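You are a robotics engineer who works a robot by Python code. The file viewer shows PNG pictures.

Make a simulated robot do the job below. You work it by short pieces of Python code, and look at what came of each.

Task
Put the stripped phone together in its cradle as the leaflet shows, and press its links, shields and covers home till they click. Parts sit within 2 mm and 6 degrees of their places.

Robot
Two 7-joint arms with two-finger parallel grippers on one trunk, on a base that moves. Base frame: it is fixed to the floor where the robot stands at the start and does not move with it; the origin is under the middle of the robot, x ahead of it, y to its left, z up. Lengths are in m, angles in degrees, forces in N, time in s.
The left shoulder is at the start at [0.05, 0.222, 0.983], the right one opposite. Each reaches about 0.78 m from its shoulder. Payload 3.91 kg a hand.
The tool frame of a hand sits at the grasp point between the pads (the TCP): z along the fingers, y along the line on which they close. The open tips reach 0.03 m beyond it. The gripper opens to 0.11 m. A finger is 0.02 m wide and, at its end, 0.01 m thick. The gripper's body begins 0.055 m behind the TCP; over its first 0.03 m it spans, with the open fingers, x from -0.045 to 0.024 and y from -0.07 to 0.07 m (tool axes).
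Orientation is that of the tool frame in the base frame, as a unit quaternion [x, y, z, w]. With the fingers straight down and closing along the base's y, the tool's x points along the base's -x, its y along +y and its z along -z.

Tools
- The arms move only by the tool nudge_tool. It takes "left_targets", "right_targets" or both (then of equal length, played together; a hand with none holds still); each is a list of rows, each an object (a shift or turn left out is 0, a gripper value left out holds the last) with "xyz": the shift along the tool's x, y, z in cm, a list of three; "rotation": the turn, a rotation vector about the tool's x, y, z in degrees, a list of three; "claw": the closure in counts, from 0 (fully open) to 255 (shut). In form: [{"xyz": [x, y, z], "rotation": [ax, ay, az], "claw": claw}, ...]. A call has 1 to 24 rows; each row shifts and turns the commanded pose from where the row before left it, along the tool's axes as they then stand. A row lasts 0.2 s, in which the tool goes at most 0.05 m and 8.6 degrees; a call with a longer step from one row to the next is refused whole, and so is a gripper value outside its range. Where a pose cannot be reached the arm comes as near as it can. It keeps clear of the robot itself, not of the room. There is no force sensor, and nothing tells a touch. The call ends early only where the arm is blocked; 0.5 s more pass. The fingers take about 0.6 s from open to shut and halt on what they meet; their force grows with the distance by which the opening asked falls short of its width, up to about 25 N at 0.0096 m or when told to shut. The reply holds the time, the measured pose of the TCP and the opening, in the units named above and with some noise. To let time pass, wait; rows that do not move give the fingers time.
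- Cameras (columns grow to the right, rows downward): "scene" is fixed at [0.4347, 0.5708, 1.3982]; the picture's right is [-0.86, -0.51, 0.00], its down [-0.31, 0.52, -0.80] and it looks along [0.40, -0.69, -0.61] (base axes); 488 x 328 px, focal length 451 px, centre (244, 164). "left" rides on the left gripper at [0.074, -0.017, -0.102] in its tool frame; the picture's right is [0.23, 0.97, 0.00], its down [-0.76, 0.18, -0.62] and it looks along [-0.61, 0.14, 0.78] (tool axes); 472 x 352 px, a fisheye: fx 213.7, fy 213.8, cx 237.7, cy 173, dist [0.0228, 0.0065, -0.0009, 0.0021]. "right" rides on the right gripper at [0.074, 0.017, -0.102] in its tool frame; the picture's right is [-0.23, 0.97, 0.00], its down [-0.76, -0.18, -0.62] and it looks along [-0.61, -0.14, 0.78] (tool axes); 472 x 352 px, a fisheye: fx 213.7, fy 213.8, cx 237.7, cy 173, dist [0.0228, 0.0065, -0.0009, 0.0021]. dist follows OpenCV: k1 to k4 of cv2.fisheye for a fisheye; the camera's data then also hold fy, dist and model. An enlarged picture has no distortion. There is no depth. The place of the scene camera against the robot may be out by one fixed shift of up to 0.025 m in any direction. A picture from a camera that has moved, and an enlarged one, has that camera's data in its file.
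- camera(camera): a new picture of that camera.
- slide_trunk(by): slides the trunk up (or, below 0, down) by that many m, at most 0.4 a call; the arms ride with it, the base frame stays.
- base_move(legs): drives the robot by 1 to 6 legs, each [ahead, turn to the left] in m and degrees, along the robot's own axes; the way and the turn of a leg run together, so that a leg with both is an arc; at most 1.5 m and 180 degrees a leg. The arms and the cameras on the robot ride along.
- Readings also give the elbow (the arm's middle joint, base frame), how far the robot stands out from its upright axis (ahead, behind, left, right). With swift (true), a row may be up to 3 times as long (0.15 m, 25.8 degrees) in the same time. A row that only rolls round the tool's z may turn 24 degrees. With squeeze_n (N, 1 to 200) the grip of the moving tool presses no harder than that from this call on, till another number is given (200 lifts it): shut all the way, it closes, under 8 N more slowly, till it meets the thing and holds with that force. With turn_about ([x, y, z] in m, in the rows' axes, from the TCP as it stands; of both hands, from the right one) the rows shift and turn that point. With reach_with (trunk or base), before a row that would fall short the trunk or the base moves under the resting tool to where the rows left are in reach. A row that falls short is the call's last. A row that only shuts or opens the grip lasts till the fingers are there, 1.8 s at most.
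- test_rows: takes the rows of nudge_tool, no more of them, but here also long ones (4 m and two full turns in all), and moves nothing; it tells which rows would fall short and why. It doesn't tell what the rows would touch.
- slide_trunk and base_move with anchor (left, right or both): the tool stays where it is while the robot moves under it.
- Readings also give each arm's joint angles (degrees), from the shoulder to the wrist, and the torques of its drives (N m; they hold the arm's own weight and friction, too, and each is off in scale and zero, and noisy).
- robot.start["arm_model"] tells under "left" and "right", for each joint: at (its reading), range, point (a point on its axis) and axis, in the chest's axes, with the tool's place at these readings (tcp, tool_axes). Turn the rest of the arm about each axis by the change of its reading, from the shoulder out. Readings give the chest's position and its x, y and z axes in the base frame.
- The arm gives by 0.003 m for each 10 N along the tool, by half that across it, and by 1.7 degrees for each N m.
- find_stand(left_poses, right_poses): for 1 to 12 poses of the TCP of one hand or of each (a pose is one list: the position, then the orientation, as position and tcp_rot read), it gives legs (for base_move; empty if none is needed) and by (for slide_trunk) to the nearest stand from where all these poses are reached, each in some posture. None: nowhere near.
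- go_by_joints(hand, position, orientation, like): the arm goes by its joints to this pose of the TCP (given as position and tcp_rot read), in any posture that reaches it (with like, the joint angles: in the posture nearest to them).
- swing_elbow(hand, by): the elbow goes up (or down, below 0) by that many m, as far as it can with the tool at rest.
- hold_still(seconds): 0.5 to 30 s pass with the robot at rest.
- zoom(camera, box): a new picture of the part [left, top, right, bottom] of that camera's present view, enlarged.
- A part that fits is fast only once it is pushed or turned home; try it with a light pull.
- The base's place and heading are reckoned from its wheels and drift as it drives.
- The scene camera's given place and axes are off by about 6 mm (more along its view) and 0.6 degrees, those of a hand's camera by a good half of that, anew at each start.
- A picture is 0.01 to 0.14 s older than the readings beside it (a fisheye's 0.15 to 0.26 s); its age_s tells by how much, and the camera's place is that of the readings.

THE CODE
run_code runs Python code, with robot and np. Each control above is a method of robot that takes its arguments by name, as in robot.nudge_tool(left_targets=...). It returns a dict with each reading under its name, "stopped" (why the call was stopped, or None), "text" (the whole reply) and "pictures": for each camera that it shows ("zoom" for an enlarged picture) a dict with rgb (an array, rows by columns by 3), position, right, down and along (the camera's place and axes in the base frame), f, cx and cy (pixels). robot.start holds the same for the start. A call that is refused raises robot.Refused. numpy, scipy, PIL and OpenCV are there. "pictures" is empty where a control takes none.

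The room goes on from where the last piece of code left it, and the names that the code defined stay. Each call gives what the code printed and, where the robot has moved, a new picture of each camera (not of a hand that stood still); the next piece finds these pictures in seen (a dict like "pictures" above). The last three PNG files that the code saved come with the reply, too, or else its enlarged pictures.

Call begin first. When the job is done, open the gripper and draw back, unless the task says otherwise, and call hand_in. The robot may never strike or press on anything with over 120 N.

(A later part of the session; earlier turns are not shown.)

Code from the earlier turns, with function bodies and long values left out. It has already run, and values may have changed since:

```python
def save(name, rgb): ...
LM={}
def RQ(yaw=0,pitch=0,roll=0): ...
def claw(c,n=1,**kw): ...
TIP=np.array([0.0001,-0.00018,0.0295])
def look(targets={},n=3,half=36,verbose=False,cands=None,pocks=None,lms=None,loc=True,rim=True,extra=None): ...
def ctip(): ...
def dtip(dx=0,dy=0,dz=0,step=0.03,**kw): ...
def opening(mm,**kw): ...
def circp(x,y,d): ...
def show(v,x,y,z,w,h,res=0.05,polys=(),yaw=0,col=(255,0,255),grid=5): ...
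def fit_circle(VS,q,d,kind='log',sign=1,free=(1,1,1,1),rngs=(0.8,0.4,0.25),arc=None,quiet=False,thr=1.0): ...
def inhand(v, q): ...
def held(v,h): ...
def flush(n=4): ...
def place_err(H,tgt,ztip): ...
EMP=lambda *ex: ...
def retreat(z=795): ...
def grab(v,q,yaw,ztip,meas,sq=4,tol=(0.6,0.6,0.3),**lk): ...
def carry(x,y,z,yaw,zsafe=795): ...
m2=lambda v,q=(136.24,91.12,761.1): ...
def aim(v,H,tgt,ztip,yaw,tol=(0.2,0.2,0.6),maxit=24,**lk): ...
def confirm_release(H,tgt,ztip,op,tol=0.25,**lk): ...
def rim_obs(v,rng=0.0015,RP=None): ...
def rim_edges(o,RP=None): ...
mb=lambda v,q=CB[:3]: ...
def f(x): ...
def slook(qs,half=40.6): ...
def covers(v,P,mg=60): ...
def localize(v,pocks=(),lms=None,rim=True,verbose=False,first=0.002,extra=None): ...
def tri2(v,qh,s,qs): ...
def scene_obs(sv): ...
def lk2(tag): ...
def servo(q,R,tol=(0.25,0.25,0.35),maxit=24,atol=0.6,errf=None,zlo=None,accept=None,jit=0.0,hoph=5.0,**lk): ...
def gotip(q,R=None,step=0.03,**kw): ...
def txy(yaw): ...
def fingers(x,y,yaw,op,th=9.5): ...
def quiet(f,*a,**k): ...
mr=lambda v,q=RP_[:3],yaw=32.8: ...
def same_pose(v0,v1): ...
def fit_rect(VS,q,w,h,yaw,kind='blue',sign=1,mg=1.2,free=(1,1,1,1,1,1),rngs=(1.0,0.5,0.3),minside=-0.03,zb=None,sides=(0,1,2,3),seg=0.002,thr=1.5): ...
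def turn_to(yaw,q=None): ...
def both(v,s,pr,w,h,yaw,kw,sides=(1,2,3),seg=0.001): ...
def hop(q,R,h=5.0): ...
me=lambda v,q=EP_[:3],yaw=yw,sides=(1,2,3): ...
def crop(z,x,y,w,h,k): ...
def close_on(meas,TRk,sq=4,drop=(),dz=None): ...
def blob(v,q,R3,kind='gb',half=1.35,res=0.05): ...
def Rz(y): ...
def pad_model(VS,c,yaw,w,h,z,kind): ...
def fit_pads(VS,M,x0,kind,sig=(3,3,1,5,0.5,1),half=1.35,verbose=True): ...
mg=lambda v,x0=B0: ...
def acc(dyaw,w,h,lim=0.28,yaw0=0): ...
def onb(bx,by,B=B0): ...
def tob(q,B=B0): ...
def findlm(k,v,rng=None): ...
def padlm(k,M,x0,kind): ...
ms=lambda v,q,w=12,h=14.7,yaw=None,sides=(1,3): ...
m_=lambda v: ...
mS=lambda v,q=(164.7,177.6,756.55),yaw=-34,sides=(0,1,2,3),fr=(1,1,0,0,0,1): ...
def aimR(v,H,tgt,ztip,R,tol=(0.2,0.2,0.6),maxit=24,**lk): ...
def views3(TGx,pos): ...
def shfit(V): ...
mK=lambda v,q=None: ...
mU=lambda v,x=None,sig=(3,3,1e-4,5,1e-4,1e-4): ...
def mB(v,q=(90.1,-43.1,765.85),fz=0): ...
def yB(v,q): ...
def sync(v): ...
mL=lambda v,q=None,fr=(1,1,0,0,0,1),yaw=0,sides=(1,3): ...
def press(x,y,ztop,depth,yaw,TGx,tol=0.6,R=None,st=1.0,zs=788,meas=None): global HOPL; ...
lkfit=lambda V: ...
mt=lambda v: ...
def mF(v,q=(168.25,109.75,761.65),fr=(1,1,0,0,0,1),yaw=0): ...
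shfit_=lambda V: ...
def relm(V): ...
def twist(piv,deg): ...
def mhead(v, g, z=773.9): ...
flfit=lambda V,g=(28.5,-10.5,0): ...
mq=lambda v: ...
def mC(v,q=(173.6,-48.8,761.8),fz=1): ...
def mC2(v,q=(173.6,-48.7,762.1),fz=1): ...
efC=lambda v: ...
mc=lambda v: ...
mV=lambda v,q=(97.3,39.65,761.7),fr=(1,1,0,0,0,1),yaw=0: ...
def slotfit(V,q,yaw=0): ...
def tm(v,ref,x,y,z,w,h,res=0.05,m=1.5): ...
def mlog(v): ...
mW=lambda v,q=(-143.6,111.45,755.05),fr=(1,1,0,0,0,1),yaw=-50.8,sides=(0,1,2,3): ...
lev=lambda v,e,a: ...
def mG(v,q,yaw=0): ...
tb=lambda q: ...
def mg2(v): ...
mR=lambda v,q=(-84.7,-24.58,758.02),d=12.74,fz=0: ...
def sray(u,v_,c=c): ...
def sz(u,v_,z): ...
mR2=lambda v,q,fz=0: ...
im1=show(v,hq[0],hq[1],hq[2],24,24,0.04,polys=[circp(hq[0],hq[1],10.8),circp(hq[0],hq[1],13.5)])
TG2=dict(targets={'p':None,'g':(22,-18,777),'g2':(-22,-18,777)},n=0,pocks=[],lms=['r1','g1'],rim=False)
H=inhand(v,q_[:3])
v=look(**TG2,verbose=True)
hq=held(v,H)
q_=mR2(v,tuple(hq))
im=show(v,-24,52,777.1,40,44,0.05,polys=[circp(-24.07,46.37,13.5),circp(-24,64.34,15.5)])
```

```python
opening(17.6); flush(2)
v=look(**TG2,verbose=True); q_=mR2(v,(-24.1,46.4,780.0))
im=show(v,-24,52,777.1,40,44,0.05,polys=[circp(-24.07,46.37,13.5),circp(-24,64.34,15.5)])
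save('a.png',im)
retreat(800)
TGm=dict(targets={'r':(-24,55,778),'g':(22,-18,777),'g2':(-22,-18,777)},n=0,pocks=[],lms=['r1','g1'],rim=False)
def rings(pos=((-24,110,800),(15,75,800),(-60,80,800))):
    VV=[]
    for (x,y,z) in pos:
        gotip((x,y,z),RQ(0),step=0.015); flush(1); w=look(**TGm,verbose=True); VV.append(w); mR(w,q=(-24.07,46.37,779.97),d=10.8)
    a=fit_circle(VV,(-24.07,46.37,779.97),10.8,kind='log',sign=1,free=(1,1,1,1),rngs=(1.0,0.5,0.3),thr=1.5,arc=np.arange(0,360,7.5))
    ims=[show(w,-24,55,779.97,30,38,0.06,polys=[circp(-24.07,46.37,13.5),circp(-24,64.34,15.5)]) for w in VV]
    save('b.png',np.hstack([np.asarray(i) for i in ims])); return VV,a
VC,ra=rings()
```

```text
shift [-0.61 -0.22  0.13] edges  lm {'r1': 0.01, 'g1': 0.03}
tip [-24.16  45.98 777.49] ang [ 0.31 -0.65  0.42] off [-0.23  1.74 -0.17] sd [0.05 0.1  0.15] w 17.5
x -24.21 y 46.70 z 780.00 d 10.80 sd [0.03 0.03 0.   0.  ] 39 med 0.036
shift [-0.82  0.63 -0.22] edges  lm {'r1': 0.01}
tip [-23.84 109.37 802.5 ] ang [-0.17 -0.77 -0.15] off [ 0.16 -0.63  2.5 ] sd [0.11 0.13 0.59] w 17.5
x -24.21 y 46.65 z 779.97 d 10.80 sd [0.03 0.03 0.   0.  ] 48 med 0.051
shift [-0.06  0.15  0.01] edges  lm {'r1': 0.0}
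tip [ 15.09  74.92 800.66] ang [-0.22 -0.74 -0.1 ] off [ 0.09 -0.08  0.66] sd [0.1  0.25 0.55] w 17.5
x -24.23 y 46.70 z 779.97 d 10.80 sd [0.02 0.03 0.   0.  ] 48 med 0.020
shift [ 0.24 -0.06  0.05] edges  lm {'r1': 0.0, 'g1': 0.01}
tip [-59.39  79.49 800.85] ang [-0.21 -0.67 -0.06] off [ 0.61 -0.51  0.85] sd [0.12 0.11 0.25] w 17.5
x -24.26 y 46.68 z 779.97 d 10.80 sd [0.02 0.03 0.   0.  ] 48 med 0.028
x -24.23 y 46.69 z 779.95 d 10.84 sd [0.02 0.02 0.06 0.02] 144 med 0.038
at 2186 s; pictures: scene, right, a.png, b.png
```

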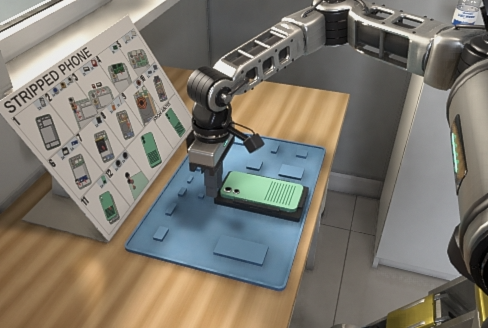

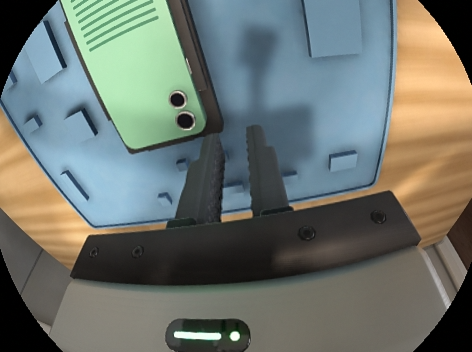

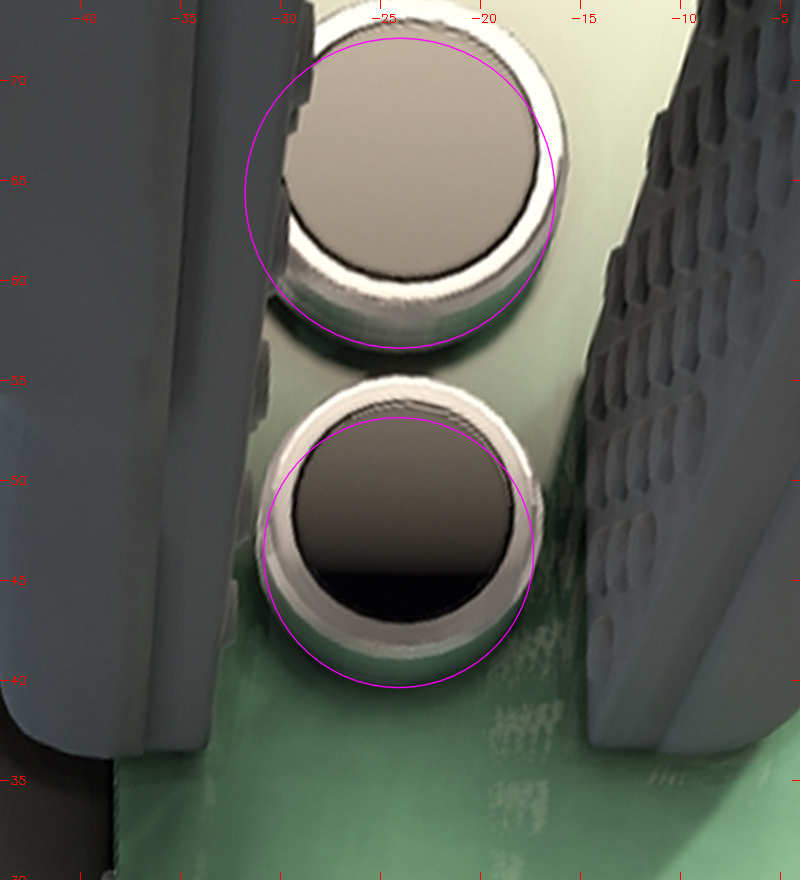

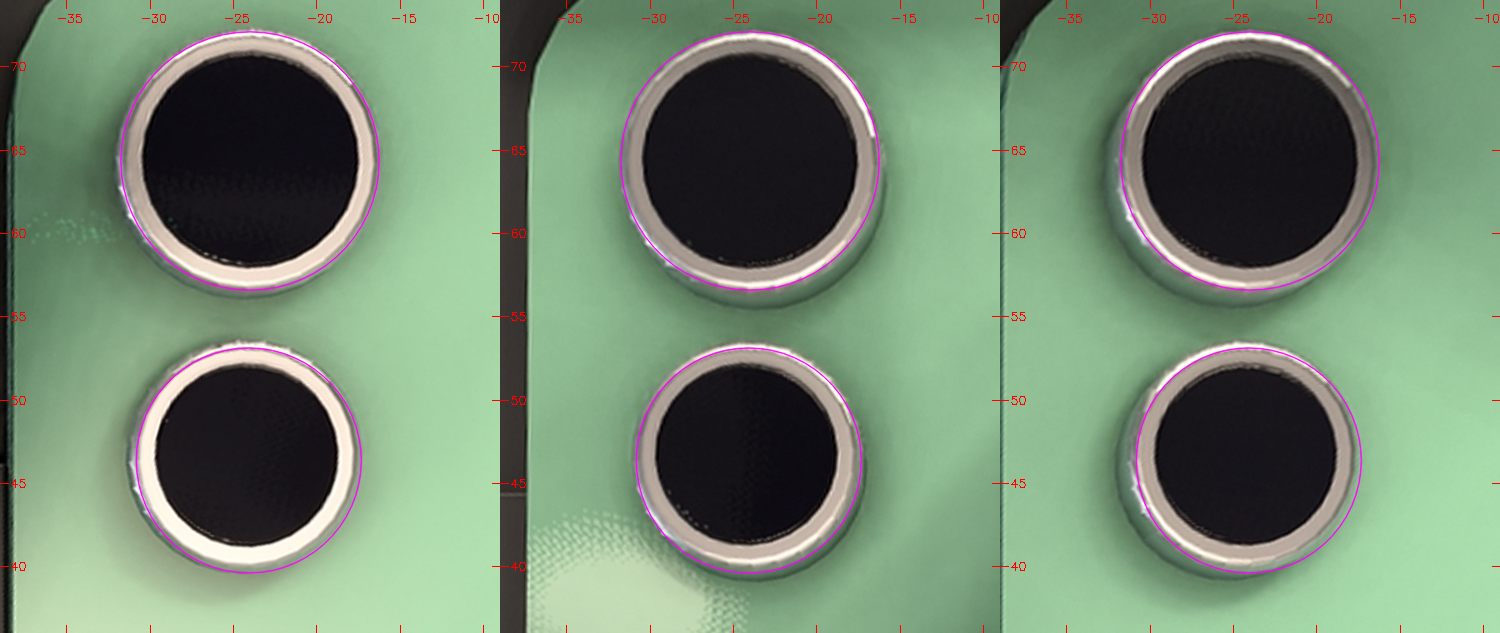

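```python
claw(255,squeeze_n=5)
TGp=dict(targets={'p':None,'g':(22,-18,777),'g2':(-22,-18,777)},n=0,pocks=[],lms=['g1'],rim=False)
v=press(-24.1,44.8,780.0,3.6,0,TGp,tol=0.7,zs=792)
im=show(v,-24,50,777.1,44,50,0.06,polys=[circp(-24,64.36,15.5),circp(-24.07,46.37,13.5)])
save('a.png',im)
dtip(dz=8,step=0.003); gotip((*ctip()[:2],800),step=0.01)
VD,rb=rings()
print(ra,rb)
```

```text
tip [-23.68  46.08 793.54] ang [-0.21 -0.65 -0.15] off [0.42 1.28 1.54] sd [0.2  0.1  0.58] w 0.0
tip [-24.21  44.85 783.24] ang [-0.23 -0.72 -0.18] off [-0.11  0.05 -0.76] sd [0.21 0.11 0.57] w 0.0
  ok after 0 e [-0.11  0.05  0.74] a [0.01 0.75 0.23]
  cz 783.0 tip [-24.02  44.94 781.5 ] F~-2 ang [-0.2 -0.6 -0.2] 
  cz 782.0 tip [-24.41  45.83 780.44] F~-3 ang [-0.2 -0.6 -0.2] 
  cz 781.0 tip [-24.52  45.73 780.12] F~-0 ang [-0.2 -0.7 -0.2] 
  cz 780.0 tip [-24.12  45.46 780.1 ] F~3 ang [-0.4 -0.8 -0.3] 
  cz 779.0 tip [-24.56  45.41 779.8 ] F~5 ang [-0.2 -0.7 -0.1] 
  cz 778.0 tip [-24.58  45.44 779.77] F~8 ang [-0.2 -0.8 -0.1] 
  cz 777.0 tip [-24.45  45.48 779.52] F~11 ang [-0.2 -0.7 -0. ] 
  cz 776.0 tip [-24.45  45.49 779.49] F~14 ang [-0.2 -0.7  0. ] 
shift [0.12 0.12 0.01] edges  lm {'r1': 0.0}
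tip [-23.94 110.27 799.91] ang [-0.19 -0.78 -0.25] off [ 0.06  0.27 -0.09] sd [0.12 0.13 0.59] w 0.0
x -24.05 y 46.39 z 779.97 d 10.80 sd [0.02 0.02 0.   0.  ] 48 med 0.009
shift [-0.61  0.16 -0.2 ] edges  lm {'r1': 0.01}
tip [ 14.49  74.54 799.34] ang [-0.23 -0.72 -0.17] off [-0.51 -0.46 -0.66] sd [0.1  0.25 0.55] w 0.0
x -24.09 y 46.33 z 779.97 d 10.80 sd [0.02 0.03 0.   0.  ] 48 med 0.028
shift [ 0.13 -0.28 -0.23] edges  lm {'r1': 0.01, 'g1': 0.09}
tip [-60.59  79.32 800.06] ang [-0.24 -0.73 -0.06] off [-0.59 -0.68  0.06] sd [0.13 0.12 0.27] w 0.0
x -24.06 y 46.31 z 779.97 d 10.80 sd [0.02 0.03 0.   0.  ] 48 med 0.033
x -24.06 y 46.36 z 779.95 d 10.83 sd [0.02 0.02 0.06 0.02] 144 med 0.025
[-24.2319  46.6911 779.9544  10.8403] [-24.0614  46.3617 779.949   10.8318]
at 2207 s; pictures: scene, right, a.png, b.png
```

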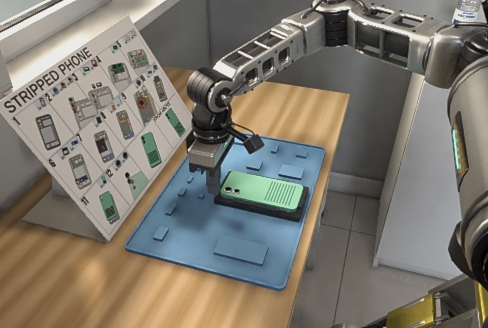

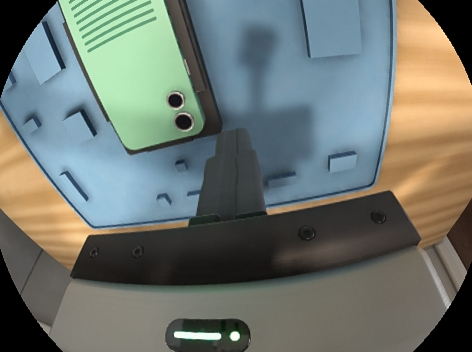

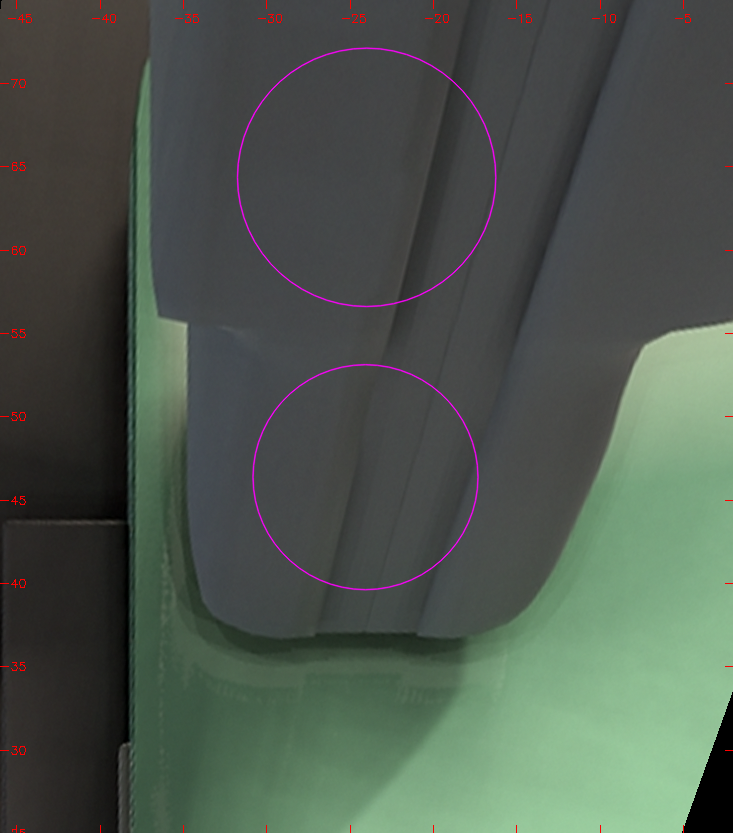

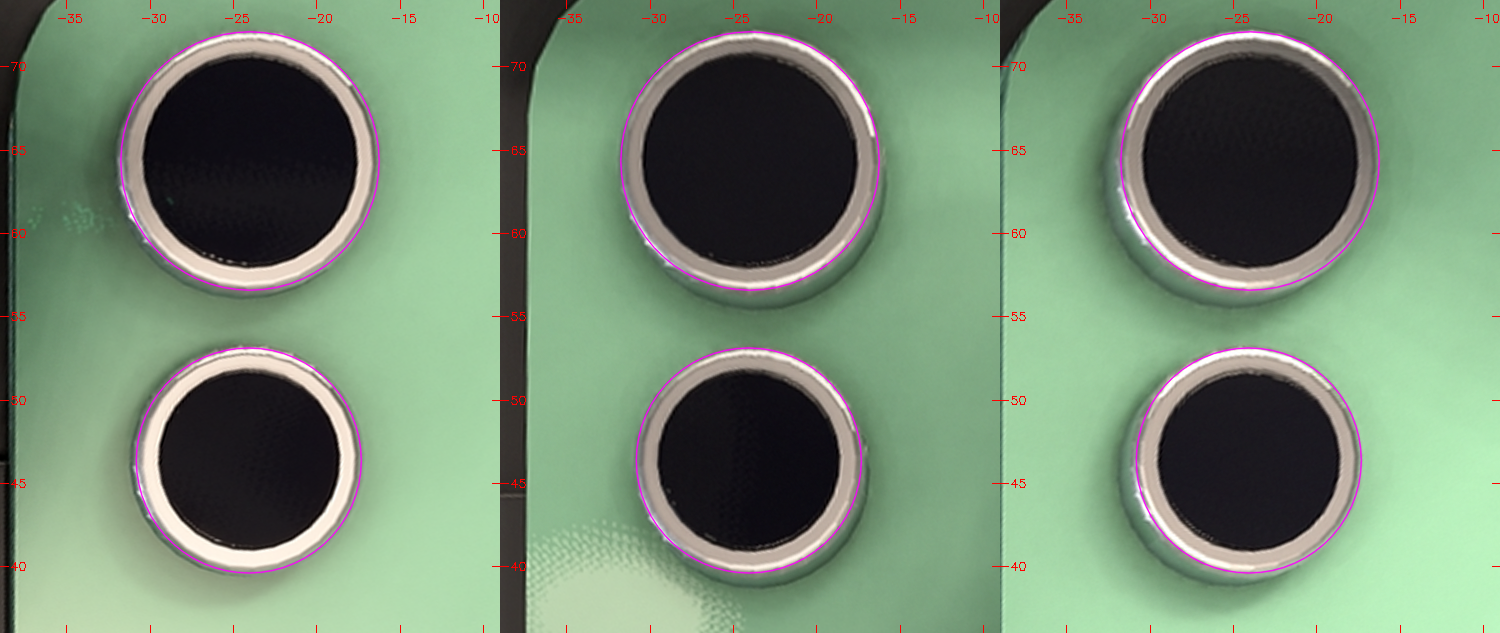

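```python
gotip((-30,70,850),RQ(0),step=0.02)
claw(0,squeeze_n=200); flush(4)
gotip((0,60,900),RQ(0),step=0.02); flush(2)
p=robot.camera(camera='right')['pictures']['right']
import cv2
save('a.png',cv2.resize(p['rgb'],None,fx=2,fy=2,interpolation=cv2.INTER_CUBIC))
gotip((150,-20,930),RQ(0),step=0.03); flush(2)
ims=[]
for box in ([0,10,200,144],[30,110,230,244]):
    ims.append(robot.zoom(camera='scene',box=box)['pictures']['zoom']['rgb'])
save('b.png',cv2.resize(np.vstack(ims),None,fx=2,fy=2,interpolation=cv2.INTER_CUBIC))
ims=[]
for box in ([205,155,325,235],[110,120,360,300]):
    ims.append(robot.zoom(camera='scene',box=box)['pictures']['zoom']['rgb'])
print([i.shape for i in ims])
wmax=max(i.shape[1] for i in ims); ims=[cv2.copyMakeBorder(i,0,0,0,wmax-i.shape[1],cv2.BORDER_CONSTANT) for i in ims]
save('c.png',cv2.resize(np.vstack(ims),None,fx=2,fy=2,interpolation=cv2.INTER_CUBIC))
```

```text
[(328, 488, 3), (328, 488, 3)]
at 2214 s; pictures: scene, right, a.png, b.png, c.png
```

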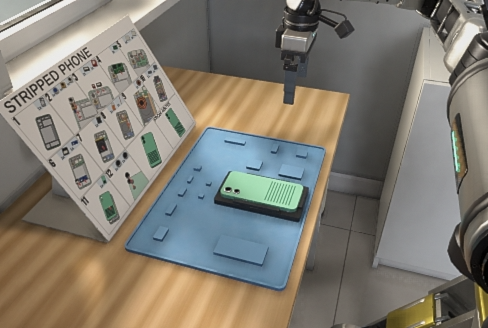

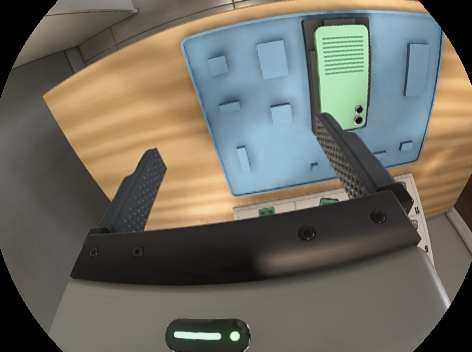

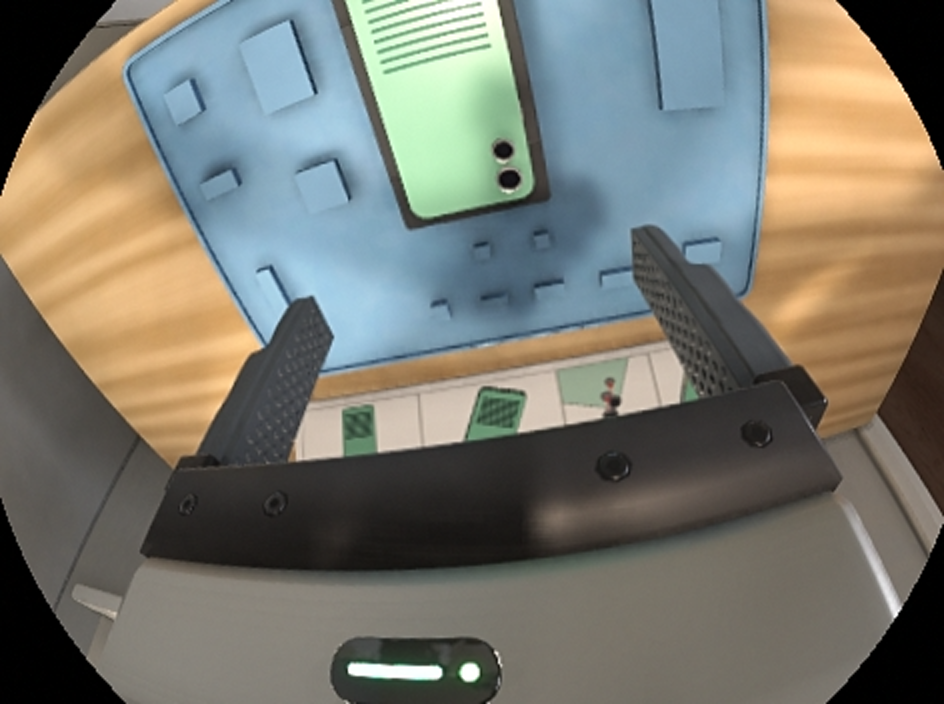

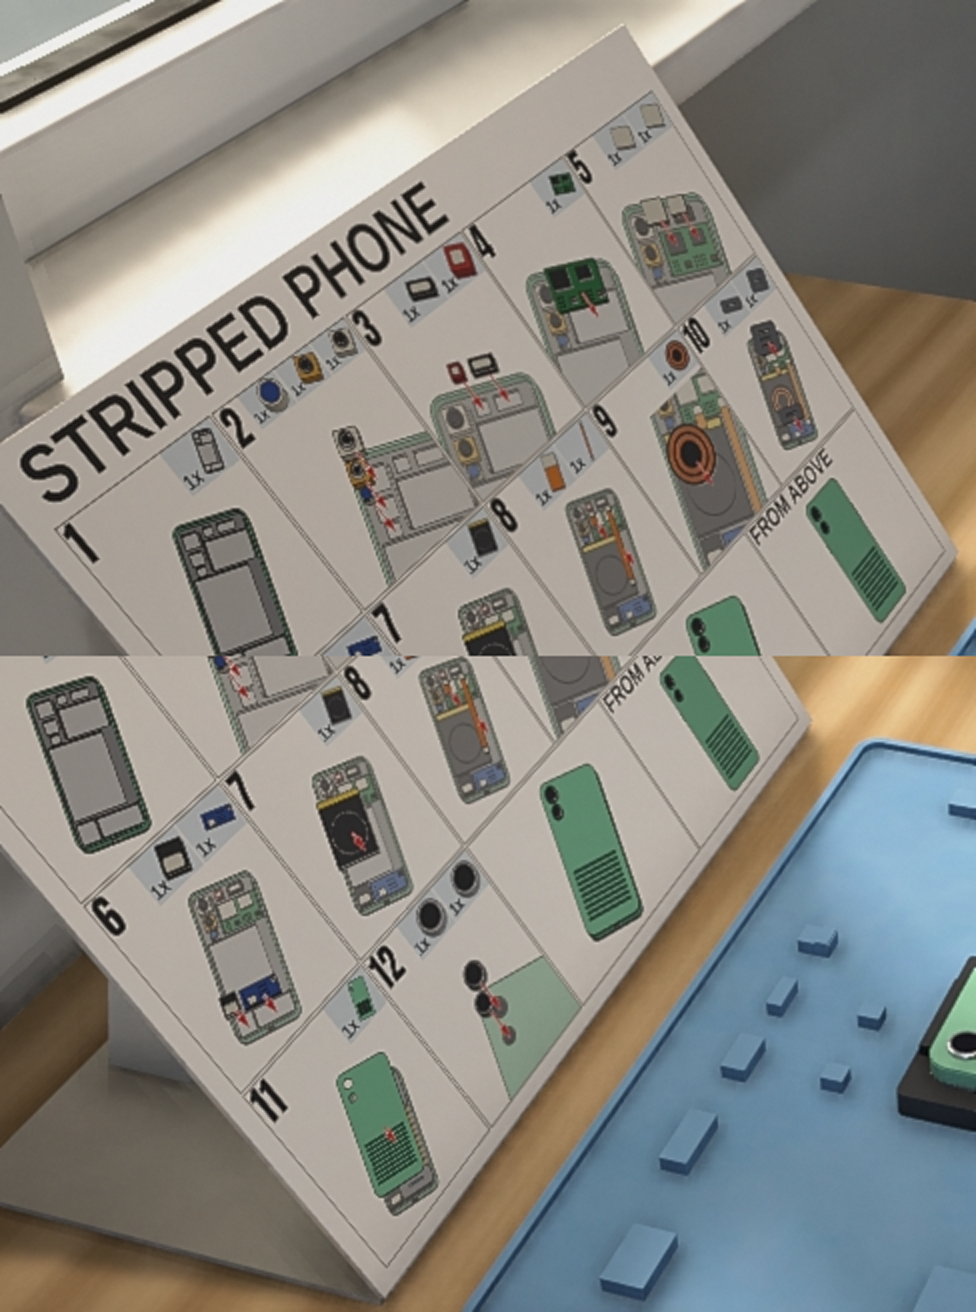

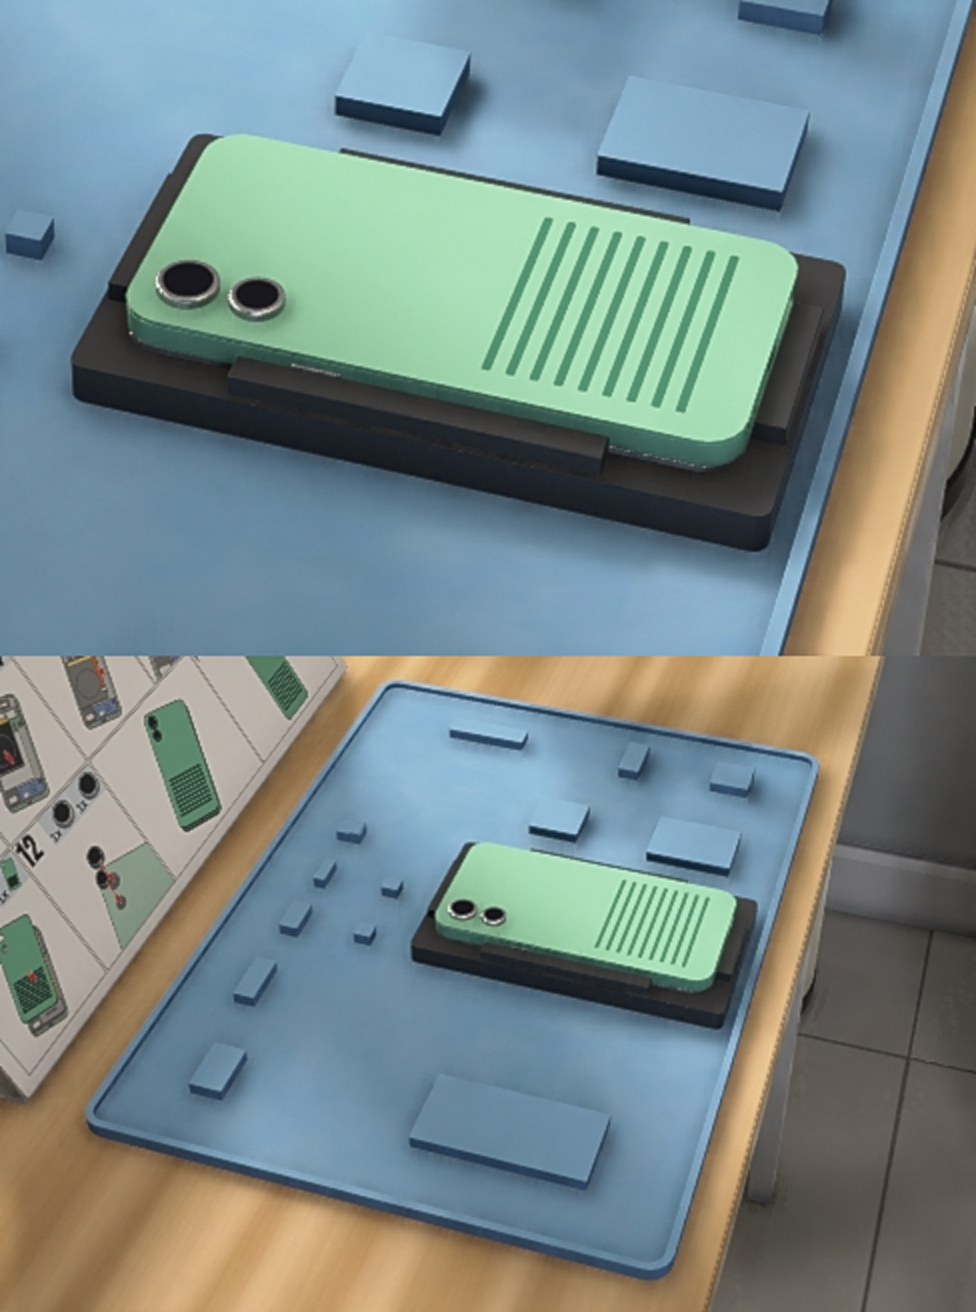

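Request:
hand_in()

```text
Handed in.
```

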